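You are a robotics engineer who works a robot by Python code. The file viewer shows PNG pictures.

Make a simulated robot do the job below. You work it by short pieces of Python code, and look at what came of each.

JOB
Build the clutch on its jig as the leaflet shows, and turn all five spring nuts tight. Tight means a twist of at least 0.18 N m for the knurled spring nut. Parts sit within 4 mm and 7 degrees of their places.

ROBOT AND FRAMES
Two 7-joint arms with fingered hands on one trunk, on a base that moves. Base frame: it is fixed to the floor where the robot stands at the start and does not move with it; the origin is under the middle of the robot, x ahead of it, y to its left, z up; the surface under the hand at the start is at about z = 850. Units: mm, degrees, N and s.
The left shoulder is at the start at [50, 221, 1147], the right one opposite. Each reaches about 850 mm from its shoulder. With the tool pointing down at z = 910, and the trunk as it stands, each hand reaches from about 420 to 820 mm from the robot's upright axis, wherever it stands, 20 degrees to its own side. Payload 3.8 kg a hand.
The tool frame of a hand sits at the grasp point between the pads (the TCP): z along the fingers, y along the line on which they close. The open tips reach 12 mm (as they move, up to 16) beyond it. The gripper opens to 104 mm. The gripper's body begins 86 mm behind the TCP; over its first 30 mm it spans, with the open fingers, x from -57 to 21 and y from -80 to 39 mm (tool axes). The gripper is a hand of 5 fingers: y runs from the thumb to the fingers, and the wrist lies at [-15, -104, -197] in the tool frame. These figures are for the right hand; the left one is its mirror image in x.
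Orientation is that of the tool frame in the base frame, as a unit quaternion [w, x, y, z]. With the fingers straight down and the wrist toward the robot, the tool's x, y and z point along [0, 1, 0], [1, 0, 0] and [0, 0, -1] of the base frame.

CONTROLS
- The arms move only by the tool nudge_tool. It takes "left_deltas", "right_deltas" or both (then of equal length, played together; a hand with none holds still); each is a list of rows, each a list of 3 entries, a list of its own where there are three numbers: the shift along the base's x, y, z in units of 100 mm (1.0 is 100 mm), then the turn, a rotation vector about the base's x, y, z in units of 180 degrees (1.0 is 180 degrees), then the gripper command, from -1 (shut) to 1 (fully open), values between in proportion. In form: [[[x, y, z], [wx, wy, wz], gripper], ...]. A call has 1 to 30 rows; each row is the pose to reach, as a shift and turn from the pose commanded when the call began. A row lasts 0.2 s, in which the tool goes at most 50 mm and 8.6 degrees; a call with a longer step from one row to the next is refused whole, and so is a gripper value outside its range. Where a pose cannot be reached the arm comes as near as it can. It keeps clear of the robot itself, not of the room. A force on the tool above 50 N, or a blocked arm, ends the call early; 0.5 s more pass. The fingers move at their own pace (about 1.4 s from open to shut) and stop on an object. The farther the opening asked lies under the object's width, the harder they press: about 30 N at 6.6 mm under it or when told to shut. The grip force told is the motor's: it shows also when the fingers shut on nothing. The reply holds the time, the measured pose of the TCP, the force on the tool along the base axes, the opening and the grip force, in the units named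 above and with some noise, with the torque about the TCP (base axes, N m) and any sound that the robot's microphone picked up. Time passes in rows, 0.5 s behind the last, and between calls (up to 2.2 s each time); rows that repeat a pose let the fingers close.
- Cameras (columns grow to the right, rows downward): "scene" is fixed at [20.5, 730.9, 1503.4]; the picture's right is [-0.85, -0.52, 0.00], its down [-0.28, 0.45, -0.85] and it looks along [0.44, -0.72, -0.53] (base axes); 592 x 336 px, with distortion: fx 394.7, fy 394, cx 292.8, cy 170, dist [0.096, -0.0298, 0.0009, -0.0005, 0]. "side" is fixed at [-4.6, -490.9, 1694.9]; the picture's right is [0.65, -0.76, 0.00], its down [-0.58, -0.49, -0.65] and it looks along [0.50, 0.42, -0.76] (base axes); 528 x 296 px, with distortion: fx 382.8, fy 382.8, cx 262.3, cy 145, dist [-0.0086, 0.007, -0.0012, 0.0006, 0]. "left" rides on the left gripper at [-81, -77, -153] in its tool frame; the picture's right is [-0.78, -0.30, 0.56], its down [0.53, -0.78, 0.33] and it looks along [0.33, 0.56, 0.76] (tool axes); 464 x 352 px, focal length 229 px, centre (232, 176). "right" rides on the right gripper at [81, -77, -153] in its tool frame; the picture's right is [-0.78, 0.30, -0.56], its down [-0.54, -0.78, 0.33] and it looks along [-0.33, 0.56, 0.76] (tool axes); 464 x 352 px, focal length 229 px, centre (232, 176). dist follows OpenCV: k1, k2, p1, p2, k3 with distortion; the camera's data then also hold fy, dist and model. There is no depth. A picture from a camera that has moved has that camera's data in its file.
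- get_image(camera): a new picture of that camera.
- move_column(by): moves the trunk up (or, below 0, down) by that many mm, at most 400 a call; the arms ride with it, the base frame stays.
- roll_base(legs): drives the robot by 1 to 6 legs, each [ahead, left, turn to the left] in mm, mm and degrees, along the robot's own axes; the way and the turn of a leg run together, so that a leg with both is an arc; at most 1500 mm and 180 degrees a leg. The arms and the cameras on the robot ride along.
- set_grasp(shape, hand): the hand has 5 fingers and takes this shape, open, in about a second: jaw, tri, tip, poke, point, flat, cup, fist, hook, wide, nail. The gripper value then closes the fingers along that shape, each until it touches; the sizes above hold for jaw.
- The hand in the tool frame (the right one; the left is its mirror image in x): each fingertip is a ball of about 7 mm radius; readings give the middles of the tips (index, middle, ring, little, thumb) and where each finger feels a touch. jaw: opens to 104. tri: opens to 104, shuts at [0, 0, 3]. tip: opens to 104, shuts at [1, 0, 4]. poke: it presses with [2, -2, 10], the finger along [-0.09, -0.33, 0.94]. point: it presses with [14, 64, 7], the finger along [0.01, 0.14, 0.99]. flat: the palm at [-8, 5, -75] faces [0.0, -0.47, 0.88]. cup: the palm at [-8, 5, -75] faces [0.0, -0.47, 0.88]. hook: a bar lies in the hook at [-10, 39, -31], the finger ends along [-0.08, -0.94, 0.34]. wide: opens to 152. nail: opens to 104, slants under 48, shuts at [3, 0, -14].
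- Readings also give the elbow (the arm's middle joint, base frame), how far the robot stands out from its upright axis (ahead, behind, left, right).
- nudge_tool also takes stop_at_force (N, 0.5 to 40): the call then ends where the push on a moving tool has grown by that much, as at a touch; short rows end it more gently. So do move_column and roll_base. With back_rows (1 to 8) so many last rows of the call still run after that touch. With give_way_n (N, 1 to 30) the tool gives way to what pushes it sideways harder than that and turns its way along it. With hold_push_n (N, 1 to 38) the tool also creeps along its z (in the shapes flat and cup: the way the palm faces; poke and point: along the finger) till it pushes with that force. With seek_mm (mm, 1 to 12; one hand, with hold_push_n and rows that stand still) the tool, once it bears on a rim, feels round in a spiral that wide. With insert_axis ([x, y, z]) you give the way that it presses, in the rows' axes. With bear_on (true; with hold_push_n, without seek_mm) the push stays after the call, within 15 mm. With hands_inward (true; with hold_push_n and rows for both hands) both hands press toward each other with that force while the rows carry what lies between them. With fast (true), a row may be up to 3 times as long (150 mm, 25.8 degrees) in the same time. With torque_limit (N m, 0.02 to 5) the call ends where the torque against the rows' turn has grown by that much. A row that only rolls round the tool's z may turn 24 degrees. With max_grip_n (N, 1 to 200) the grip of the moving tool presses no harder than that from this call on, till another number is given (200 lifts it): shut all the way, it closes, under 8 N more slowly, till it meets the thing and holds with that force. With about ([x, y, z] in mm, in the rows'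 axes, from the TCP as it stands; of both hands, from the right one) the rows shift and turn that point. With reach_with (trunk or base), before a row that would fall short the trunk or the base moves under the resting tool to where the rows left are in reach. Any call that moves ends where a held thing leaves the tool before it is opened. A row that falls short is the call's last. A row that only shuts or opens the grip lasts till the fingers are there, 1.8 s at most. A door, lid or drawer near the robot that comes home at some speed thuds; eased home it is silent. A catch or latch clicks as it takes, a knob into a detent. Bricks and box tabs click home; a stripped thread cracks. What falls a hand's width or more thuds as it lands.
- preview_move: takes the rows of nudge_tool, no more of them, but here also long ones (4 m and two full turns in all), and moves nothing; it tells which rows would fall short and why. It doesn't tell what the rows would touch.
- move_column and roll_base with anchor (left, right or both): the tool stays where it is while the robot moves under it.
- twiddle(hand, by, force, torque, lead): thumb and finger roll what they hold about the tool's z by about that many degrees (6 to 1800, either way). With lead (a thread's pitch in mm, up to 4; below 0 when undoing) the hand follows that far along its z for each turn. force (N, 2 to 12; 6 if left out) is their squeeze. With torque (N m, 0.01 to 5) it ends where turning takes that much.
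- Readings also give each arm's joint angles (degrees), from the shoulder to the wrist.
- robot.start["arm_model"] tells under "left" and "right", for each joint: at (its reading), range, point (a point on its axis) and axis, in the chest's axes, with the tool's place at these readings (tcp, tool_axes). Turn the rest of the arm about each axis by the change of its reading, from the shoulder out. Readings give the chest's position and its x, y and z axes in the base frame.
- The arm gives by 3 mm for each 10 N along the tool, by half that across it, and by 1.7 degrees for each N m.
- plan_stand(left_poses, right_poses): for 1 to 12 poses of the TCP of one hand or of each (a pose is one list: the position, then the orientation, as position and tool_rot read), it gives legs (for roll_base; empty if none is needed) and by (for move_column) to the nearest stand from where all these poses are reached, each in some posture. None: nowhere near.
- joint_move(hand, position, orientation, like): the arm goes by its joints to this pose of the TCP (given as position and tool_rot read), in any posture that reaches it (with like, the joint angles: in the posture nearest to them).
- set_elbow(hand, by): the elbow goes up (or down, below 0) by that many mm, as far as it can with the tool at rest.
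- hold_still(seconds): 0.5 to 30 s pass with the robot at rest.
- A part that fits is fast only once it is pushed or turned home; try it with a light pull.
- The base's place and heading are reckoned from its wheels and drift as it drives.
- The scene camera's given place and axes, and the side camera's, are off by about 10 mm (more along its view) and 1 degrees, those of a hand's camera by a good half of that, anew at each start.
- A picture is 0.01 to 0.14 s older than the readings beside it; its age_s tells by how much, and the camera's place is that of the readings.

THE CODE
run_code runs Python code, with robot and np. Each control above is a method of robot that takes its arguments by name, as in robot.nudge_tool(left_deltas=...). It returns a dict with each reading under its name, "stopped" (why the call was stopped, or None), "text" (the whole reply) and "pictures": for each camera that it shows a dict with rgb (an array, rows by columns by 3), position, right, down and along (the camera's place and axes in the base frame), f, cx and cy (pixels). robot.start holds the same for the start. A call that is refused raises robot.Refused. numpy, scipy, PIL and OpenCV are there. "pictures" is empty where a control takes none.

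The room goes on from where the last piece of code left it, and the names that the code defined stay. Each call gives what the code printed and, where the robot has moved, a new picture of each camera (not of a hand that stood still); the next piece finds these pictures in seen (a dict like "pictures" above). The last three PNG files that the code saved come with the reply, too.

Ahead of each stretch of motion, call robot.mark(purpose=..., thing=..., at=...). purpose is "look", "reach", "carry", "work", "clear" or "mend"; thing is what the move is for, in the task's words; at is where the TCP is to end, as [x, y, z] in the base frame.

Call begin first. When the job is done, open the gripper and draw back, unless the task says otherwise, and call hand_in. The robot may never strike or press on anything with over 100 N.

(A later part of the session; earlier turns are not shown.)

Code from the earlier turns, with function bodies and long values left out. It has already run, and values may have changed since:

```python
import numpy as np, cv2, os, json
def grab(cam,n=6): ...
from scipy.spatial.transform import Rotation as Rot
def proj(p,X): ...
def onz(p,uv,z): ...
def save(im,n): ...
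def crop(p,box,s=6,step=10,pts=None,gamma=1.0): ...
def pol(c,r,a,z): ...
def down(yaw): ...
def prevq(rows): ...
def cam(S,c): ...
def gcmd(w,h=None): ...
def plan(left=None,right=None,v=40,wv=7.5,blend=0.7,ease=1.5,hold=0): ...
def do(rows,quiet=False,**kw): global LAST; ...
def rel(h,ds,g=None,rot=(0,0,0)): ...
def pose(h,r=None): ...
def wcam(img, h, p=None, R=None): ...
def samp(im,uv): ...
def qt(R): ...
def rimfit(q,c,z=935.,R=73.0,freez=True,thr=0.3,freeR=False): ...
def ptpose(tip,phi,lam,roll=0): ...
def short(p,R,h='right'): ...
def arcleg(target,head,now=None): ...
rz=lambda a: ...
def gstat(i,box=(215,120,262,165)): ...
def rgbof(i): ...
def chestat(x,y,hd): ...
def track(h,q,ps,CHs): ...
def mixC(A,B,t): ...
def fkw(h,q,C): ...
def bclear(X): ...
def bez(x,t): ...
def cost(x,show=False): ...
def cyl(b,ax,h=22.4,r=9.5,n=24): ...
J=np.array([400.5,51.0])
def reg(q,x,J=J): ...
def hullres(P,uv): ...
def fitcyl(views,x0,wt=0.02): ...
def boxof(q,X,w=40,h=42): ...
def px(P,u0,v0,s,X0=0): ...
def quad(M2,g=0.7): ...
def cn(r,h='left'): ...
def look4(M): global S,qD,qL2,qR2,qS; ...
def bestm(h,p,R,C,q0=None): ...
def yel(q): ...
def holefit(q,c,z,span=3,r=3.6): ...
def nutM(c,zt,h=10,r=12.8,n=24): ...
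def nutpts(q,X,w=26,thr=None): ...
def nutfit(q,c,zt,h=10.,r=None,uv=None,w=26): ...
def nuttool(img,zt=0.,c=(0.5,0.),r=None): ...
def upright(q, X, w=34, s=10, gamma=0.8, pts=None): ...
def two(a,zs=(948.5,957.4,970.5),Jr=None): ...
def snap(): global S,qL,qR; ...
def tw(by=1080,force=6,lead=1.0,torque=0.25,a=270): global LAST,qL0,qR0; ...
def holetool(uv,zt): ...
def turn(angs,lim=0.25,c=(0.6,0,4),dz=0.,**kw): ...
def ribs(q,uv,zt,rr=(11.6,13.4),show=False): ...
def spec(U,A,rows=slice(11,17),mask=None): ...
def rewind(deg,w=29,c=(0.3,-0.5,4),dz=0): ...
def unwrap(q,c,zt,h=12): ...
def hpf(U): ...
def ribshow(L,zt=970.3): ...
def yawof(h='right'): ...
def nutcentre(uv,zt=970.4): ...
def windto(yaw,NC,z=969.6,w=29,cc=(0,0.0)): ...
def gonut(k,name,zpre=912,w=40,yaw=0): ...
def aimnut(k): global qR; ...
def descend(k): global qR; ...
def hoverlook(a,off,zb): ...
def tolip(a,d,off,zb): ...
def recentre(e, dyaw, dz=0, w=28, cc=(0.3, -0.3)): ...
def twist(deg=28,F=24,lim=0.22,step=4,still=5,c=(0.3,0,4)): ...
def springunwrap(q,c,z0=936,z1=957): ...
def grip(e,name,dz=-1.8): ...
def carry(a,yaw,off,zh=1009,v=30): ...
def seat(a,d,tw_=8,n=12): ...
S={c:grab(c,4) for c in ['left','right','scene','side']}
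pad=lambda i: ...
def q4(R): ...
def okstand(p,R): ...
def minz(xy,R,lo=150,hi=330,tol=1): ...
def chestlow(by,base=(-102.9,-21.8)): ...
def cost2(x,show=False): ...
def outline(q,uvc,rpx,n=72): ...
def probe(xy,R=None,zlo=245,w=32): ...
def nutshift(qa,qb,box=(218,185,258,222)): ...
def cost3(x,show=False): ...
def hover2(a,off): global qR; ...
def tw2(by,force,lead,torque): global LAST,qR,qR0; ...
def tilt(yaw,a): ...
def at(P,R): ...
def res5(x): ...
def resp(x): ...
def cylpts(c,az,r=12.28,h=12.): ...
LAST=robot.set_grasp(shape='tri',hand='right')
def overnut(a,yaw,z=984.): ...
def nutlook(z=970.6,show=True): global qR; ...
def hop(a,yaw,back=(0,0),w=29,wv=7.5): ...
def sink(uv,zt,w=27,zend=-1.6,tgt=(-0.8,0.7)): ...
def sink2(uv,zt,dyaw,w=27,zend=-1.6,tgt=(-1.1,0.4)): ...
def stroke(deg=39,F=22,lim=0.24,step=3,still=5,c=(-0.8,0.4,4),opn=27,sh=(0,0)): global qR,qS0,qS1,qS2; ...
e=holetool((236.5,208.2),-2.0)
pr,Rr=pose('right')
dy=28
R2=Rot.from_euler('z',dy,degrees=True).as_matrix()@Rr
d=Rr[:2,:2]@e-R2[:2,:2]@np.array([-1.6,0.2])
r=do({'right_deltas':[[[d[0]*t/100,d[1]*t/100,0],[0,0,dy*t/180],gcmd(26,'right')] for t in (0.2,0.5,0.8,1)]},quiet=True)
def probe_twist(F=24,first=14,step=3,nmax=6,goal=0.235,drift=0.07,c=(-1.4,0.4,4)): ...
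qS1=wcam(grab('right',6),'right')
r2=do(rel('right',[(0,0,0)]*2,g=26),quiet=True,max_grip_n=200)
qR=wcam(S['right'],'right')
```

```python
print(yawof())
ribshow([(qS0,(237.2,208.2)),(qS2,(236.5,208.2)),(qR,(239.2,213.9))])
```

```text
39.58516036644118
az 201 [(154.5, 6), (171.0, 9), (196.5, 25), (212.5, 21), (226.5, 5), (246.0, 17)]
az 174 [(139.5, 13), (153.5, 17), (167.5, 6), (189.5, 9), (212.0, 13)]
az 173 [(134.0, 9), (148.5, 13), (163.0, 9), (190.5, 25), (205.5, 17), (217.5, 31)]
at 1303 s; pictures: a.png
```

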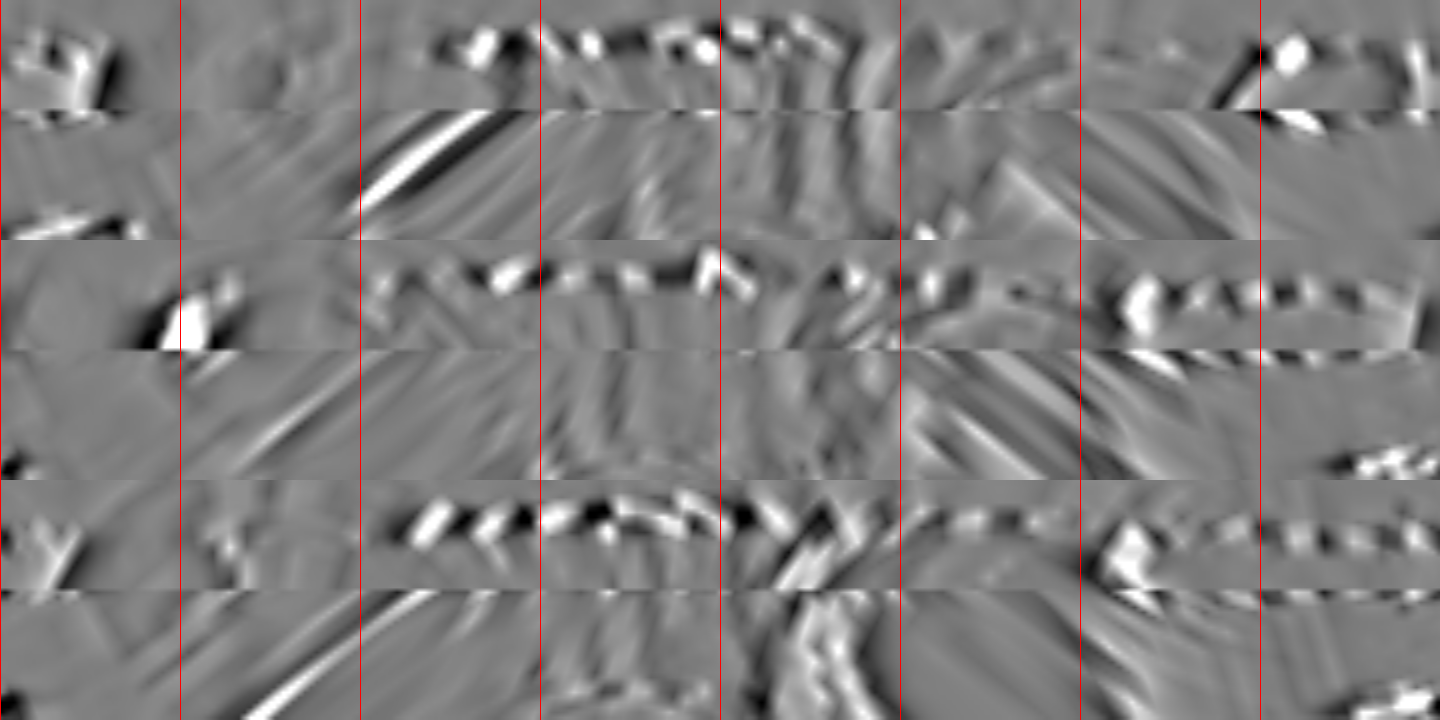

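```python
robot.mark(purpose='mend',thing='spring nut',at=[436.5,37.,969.])
e=holetool((239.2,213.9),-2.0); print(e,LAST['right_position'])
pr,Rr=pose('right'); dy=27; R2=Rot.from_euler('z',dy,degrees=True).as_matrix()@Rr; d=Rr[:2,:2]@e-R2[:2,:2]@np.array([-1.2,0.5])
r=do({'right_deltas':[[[d[0]*min(1,2*t)/100,d[1]*min(1,2*t)/100,0],[0,0,dy*t/180],gcmd(26,'right')] for t in (0.2,0.5,0.8,1,1)]},stop_at_force=5); print(r['right_moment'])
pr,Rr=nutlook()
```

```text
[-4.75 -2.47] [435.7, 41.8, 968.7]
t 1304.3 stopped: None
  right [434.   33.5 967.5] z [-0.  0. -1.] y [ 0.39  0.92 -0.  ] F [1.7, 0.4, -0.8] M [-0.03, 0.01, -0.02] w 25.6 gf 0.0 q [ 81  20 -89  74  90 -49 -16]
  > right_touch: [[5.6, 15.9, 4.5], [-6.2, 14.6, 3.5], -, -, -]
  > right joints allow a turn about the tool's z of: [140.0, -50.0]
[-0.03, 0.01, -0.02]
at 1304 s; pictures: scene, right, side, a.png
```

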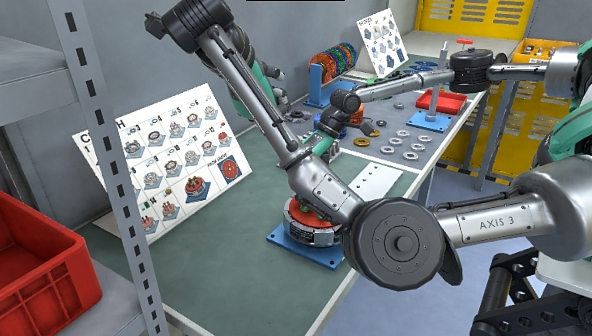

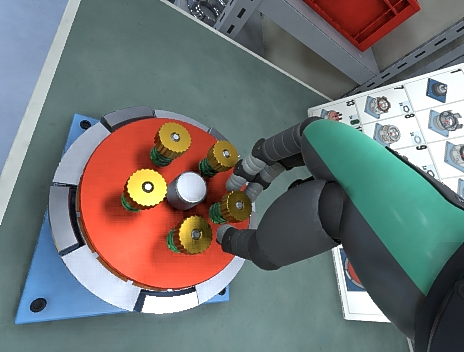

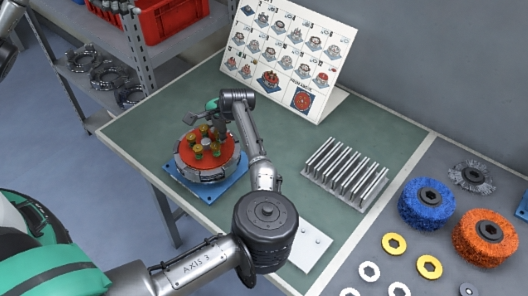

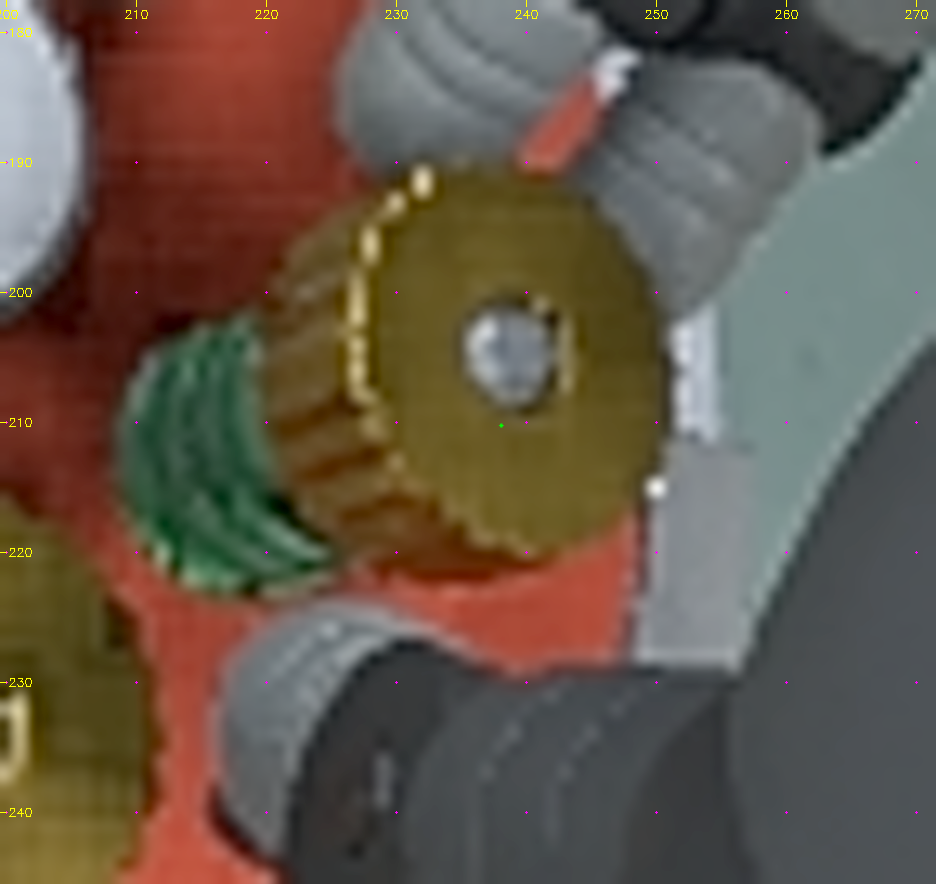

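```python
e=holetool((239.1,204.7),-2.8); print(e); pr,Rr=pose('right'); d=Rr[:2,:2]@(e-[-1.1,0.6])
r=do(rel('right',[(d[0]*.7,d[1]*.7,0.5),(d[0],d[1],0.8)],g=26)); pr,Rr=nutlook()
```

```text
[-1.57  4.02]
t 1304.9 stopped: None
  right [435.3  36.6 969.5] z [-0.01  0.   -1.  ] y [ 0.39  0.92 -0.  ] F [-0.5, 0.0, -0.2] M [-0.03, 0.01, 0.02] w 25.1 gf 0.1 q [ 81  19 -89  73  91 -49 -17]
  > right joints allow a turn about the tool's z of: [140.0, -50.0]
at 1305 s; pictures: scene, side, a.png
```

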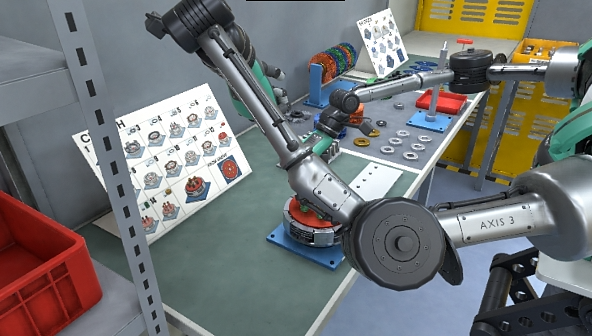

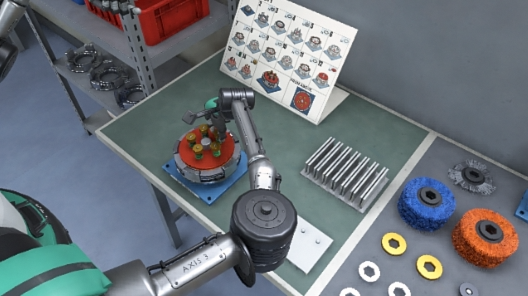

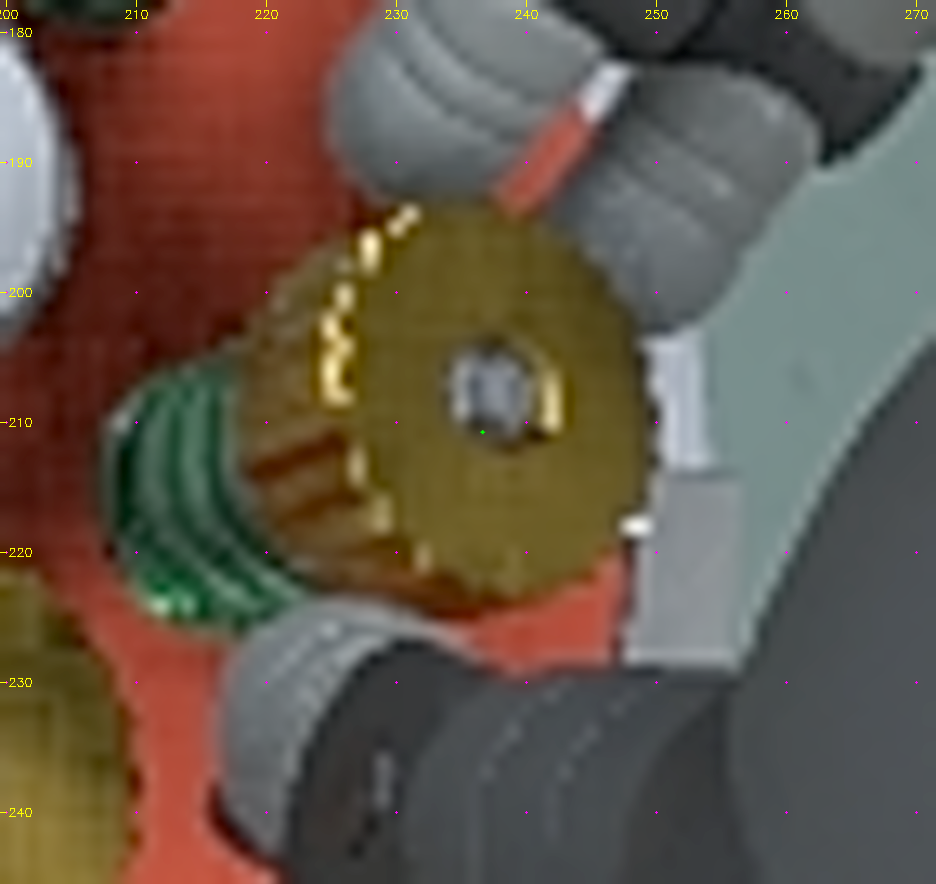

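```python
r=stroke(30,22,0.21,c=(-1.4,0.8,4),opn=26,sh=(-0.2,0.4))
```

```text
yaw 66.8 -> 45.7 | M [0.03, 0.05, 0.18] base 0.02 | F [-0.5, -1.7, 0.5] grip 22.1 w 15.1 | stopped in row 13 (right hand): the torque grew by the amount asked; the commanded pose is now the measured one
  tips [[9.1, 14.7, 3.8], [-7.5, 15.2, 2.4]] [-2.0, -16.3, 2.3] touch [[6.8, 11.1, 3.6], [-6.2, 10.8, 2.9], None, None, [-0.8, -12.3, 2.1]] []
  open [435.5, 37.9, 968.9] 45.3 [0.0, 0.01, -0.02] [-0.5, 0.3, 0.1]
at 1312 s; pictures: scene, right, side, a.png
```

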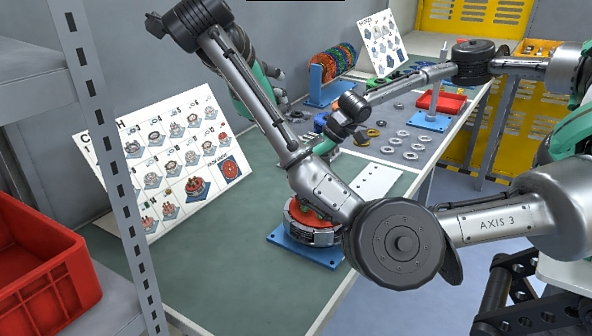

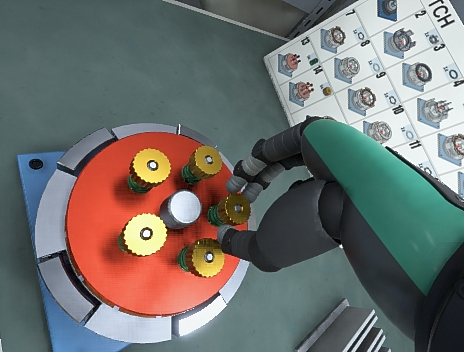

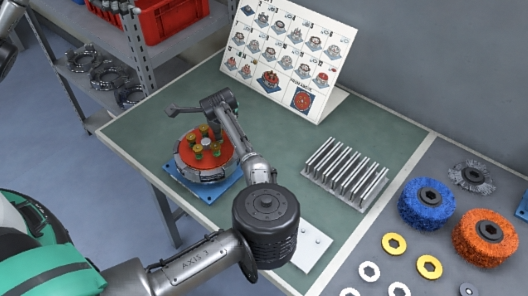

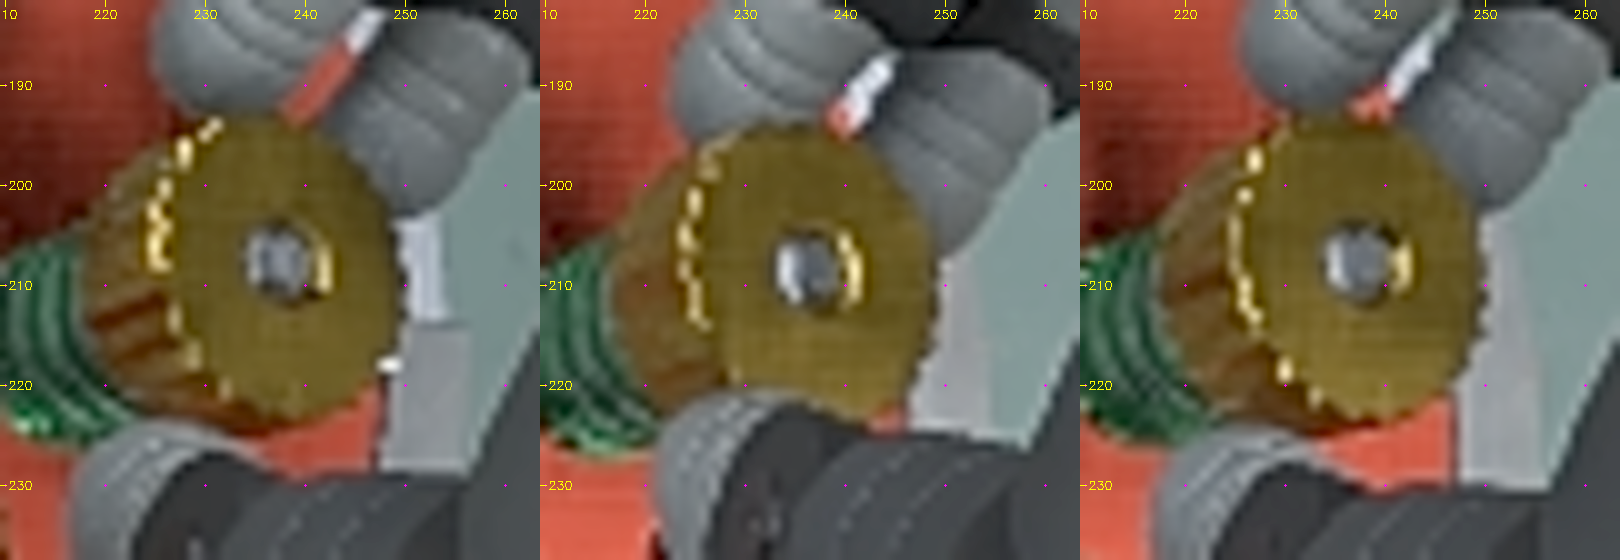

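```python
ribshow([(qS0,(237.8,207.8)),(qS2,(237.8,207.8))])
```

```text
az 203 [(158.0, 6), (172.0, 8), (200.0, 30), (214.5, 16), (240.0, 11)]
az 181 [(147.0, 6), (169.0, 19), (187.5, 6), (204.5, 8), (219.5, 14)]
at 1312 s; pictures: a.png
```

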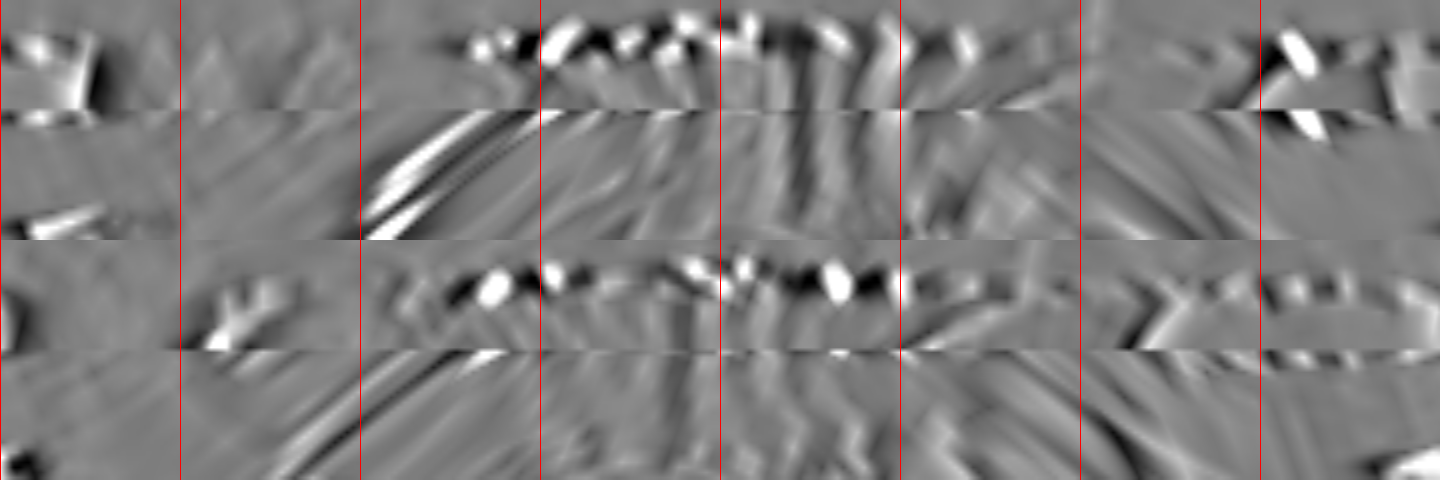

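```python
pr,Rr=pose('right'); pl,Rl=pose('left')
robot.mark(purpose='clear',thing='clutch',at=[375.,-95.,1070.])
rows=plan(right=[(pr+[0,0,8],Rr,26,7),(pr+[0,0,26],Rr,30,14),([425,10,1030],down(50),60,30),([375,-95,1070],down(62),104,38)],left=[(pl+[-25,0,0],Rl,104,3)],ease=1.5,blend=0.5,hold=2)
prevq(rows); r=do(rows,max_grip_n=200)
SF={c:grab(c,10) for c in ('right','left','side','scene')}; qR=wcam(SF['right'],'right'); qL=wcam(SF['left'],'left')
x,n,m=rimfit(qR,J,R=73.45,freez=False); print('plate centre',np.round(x[:2],1),n,m)
a=crop(qR,boxof(qR,[*J,930],85,85),5,50,gamma=0.85); b=upright(cam(SF,'side'),[*J,930],w=42,s=10)
H=max(a.shape[0],b.shape[0]); pad=lambda i:np.pad(i,((0,H-i.shape[0]),(0,0),(0,0)))
save(np.hstack([pad(a),pad(b)]),'a.png')
s0=robot.start['pictures']
save(np.vstack([np.hstack([cv2.resize(s0[c]['rgb'],(888,504)),cv2.resize(SF[c]['rgb'],(888,504))]) for c in ('scene','side')]),'b.png')
```

```text
[12, 12] ['every row is in reach']
t 1314.4 stopped: None
  left [ 375.   212.9 1286. ] z [ 0.   -0.98 -0.17] y [ 0.    0.17 -0.98] F [0.3, -0.1, -0.1] M [0.03, 0.01, -0.04] w 99.2 gf 0.0 q [  76   56  -35   81  115 -108  126]
  right [ 373.8  -95.2 1069.6] z [-0.  0. -1.] y [ 0.47  0.88 -0.  ] F [-0.9, 0.1, -0.5] M [0.03, 0.0, 0.0] w 103.2 gf 0.0 q [ 92  49 -87 105  95 -55  -8]
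  > left_mean force: [0.12, 0.33, 0.19]
  > right_mean force: [0.02, 0.2, 0.18]
  > left joints allow a turn about the tool's z of: [220.0, -30.0]
  > right joints allow a turn about the tool's z of: [180.0, -150.0]
plate centre [400.   52.1] 189 0.26
at 1314 s; pictures: scene, right, left, side, a.png, b.png
```

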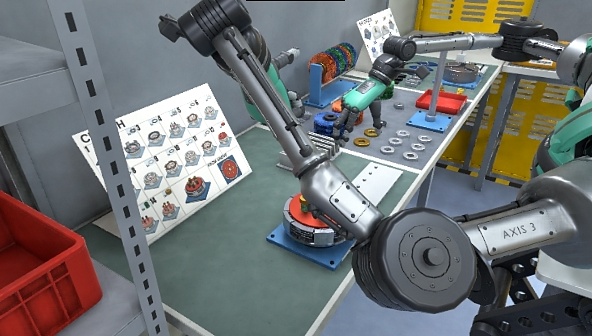

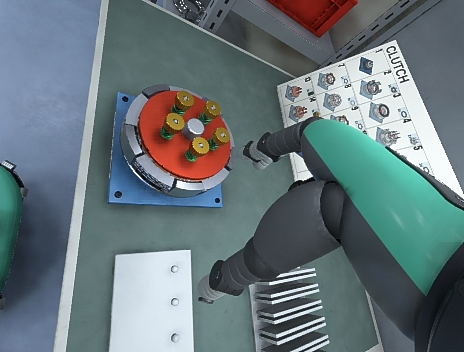

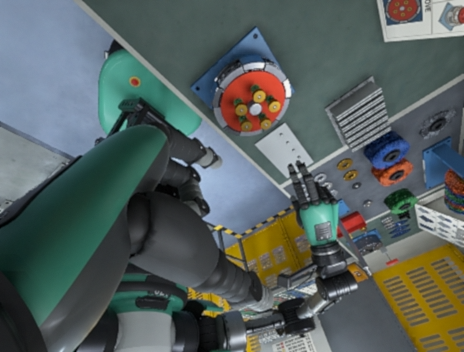

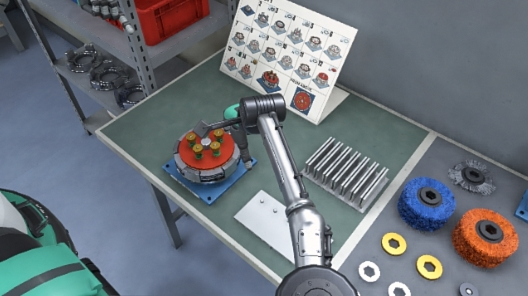

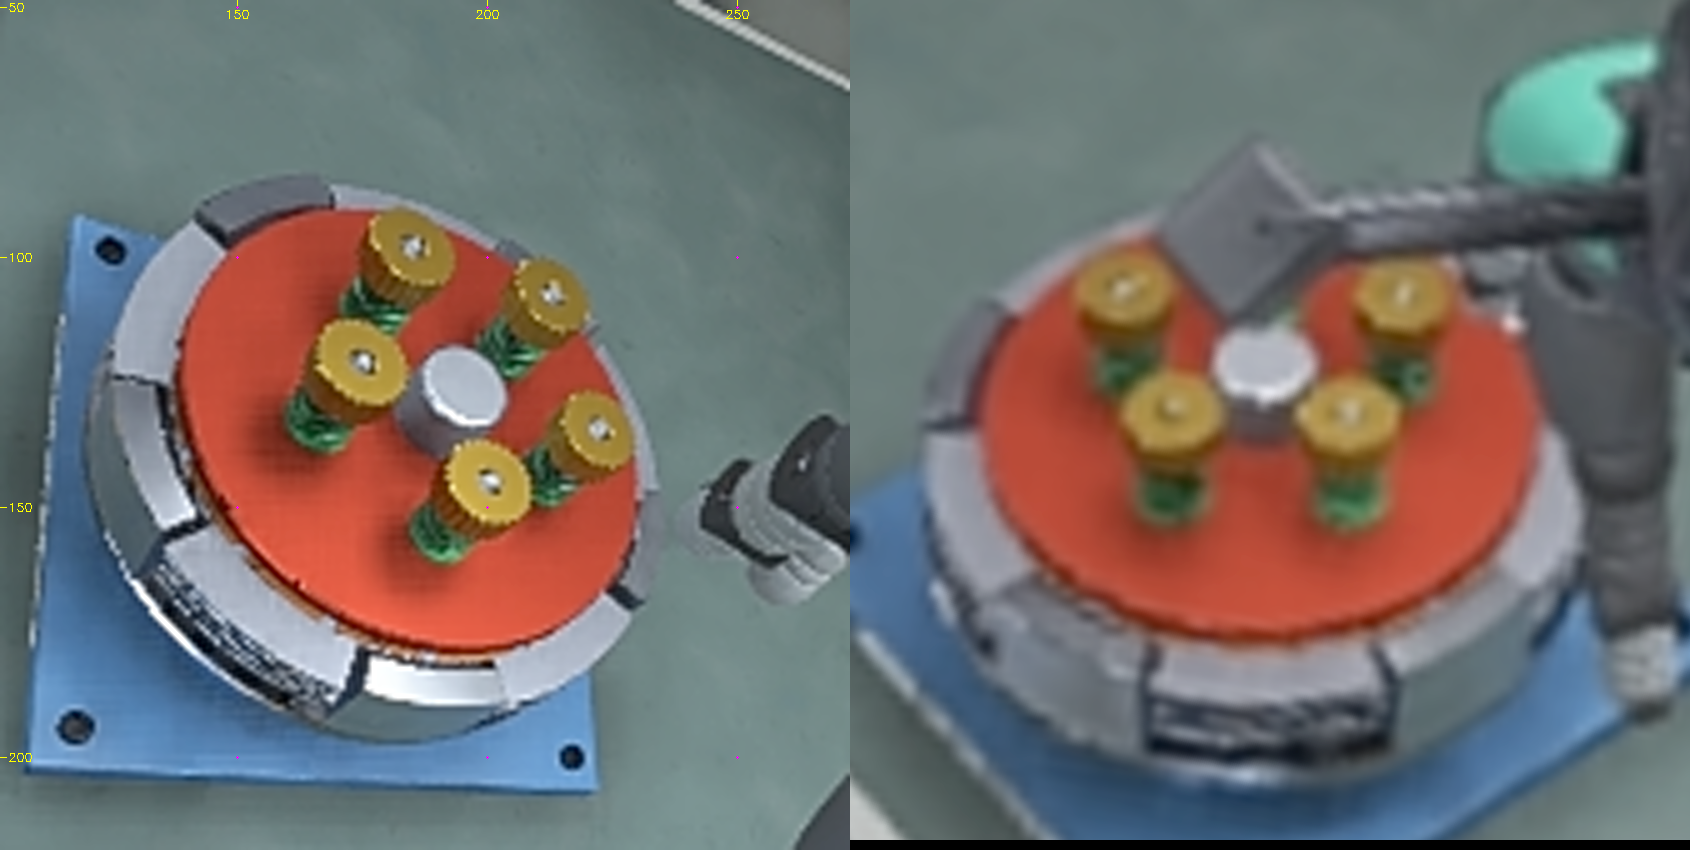

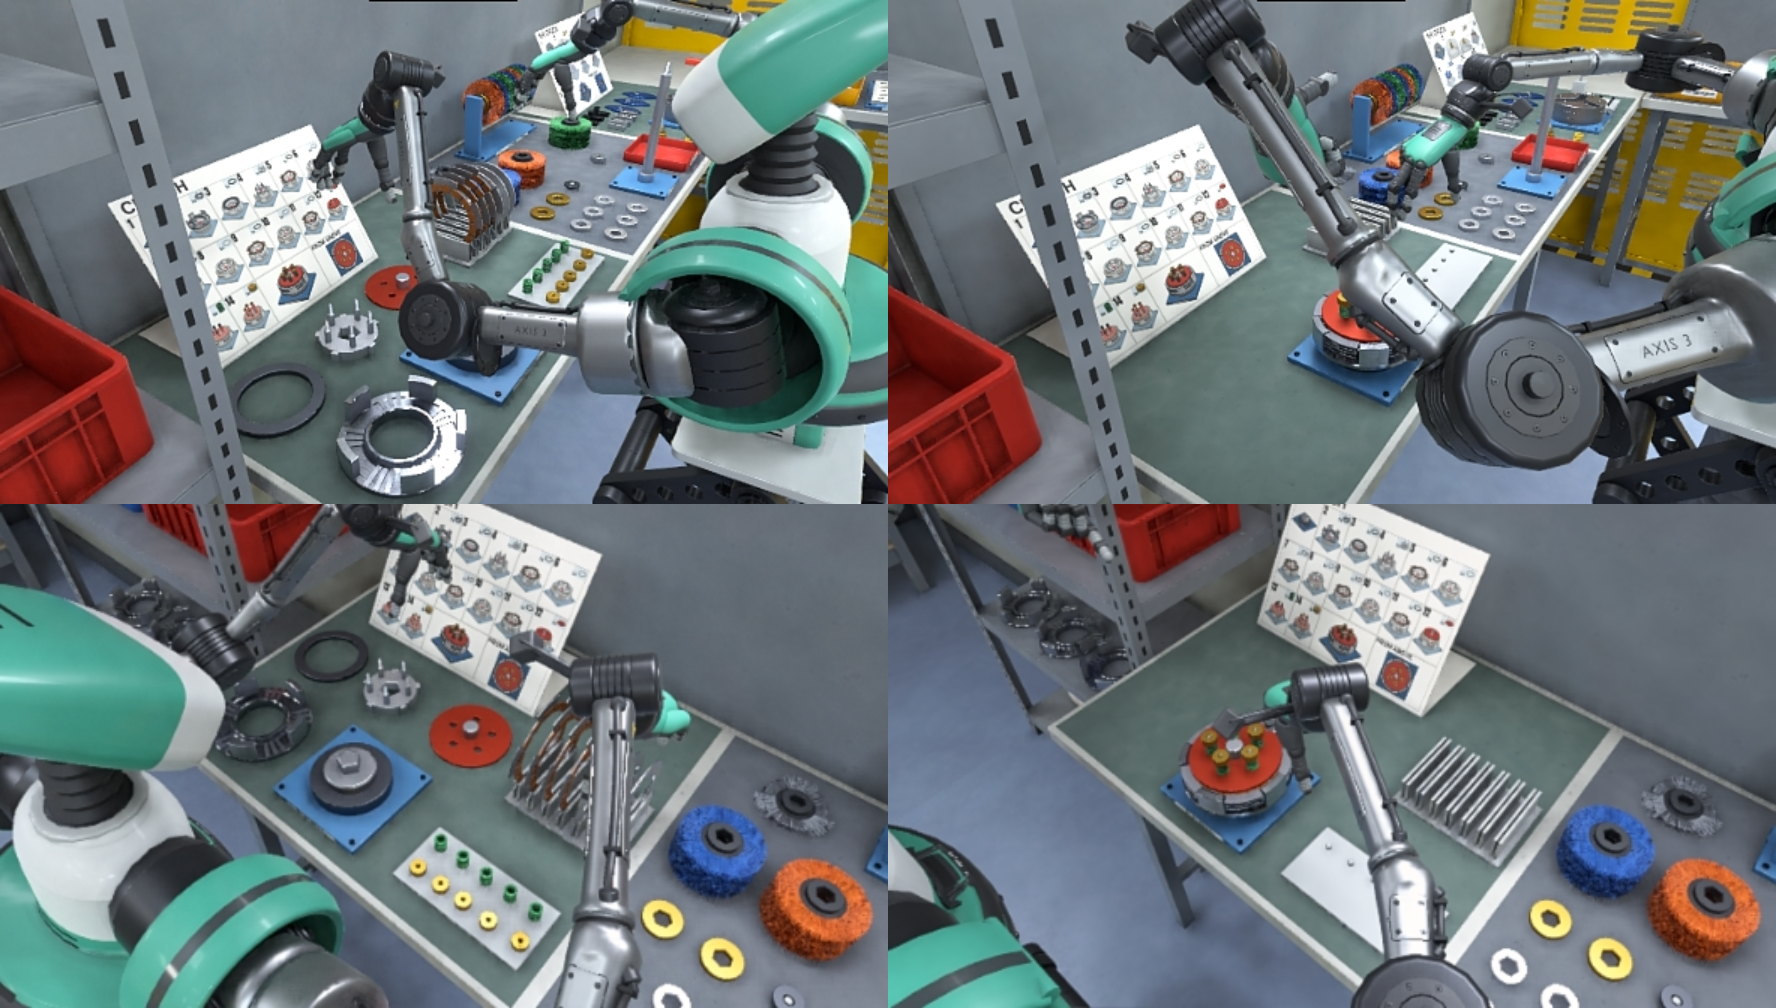

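```python
uv=[(185.2,97.7),(213.2,107.5),(222.3,134.3),(200.6,145),(175.5,120.8)]
P=onz(qR,uv,970.5)[:,:2]; c=P.mean(0); ang=np.degrees(np.arctan2(*(P-c).T[::-1]))%360
print('centre',np.round(c,1),'vs',J,'radii',np.round(np.linalg.norm(P-c,axis=1),1),'angle off nominal',np.round((ang-54+36)%72-36,1))
sc=onz(qR,[(124.8,98.8),(117.8,194),(217,199.8)],863)[:,:2]; print('jig screws',np.round(sc,1),'jig centre',np.round((sc[0]+sc[2])/2,1),'jig angle',np.round(np.degrees(np.arctan2(*(sc[2]-sc[1])[::-1])),1))
# basket fingers seen from above
A=np.arange(0,360,1.); g=qR['rgb'].astype(float)
im=np.stack([np.array([samp(g[...,k],proj(qR,pol(c,r_,A,932.))) for r_ in np.arange(68,98,0.5)]) for k in range(3)],-1).astype(np.uint8)
im=cv2.resize(im,None,fx=4,fy=4)
for a in range(0,360,30): cv2.line(im,(a*4,0),(a*4,14),(255,255,0),1); cv2.putText(im,str(a),(a*4+2,26),0,0.4,(255,255,0),1)
save(im,'a.png')
```

```text
centre [400.3  52.1] vs [400.5  51. ] radii [37.9 37.5 37.6 37.9 37.2] angle off nominal [-2.1 -2.4 -2.7 -2.2 -2.8]
jig screws [[318.  135.3]
 [316.9 -30.1]
 [482.6 -31. ]] jig centre [400.3  52.1] jig angle -0.3
at 1314 s; pictures: a.png
```

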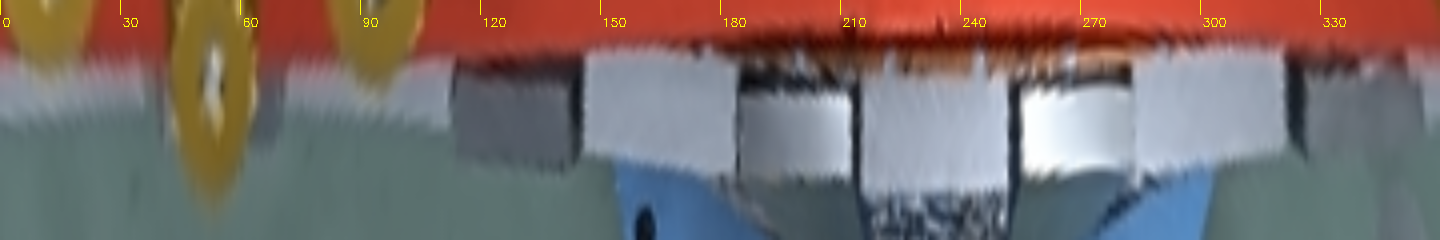

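Request:
hand_in()

```text
Handed in.
```

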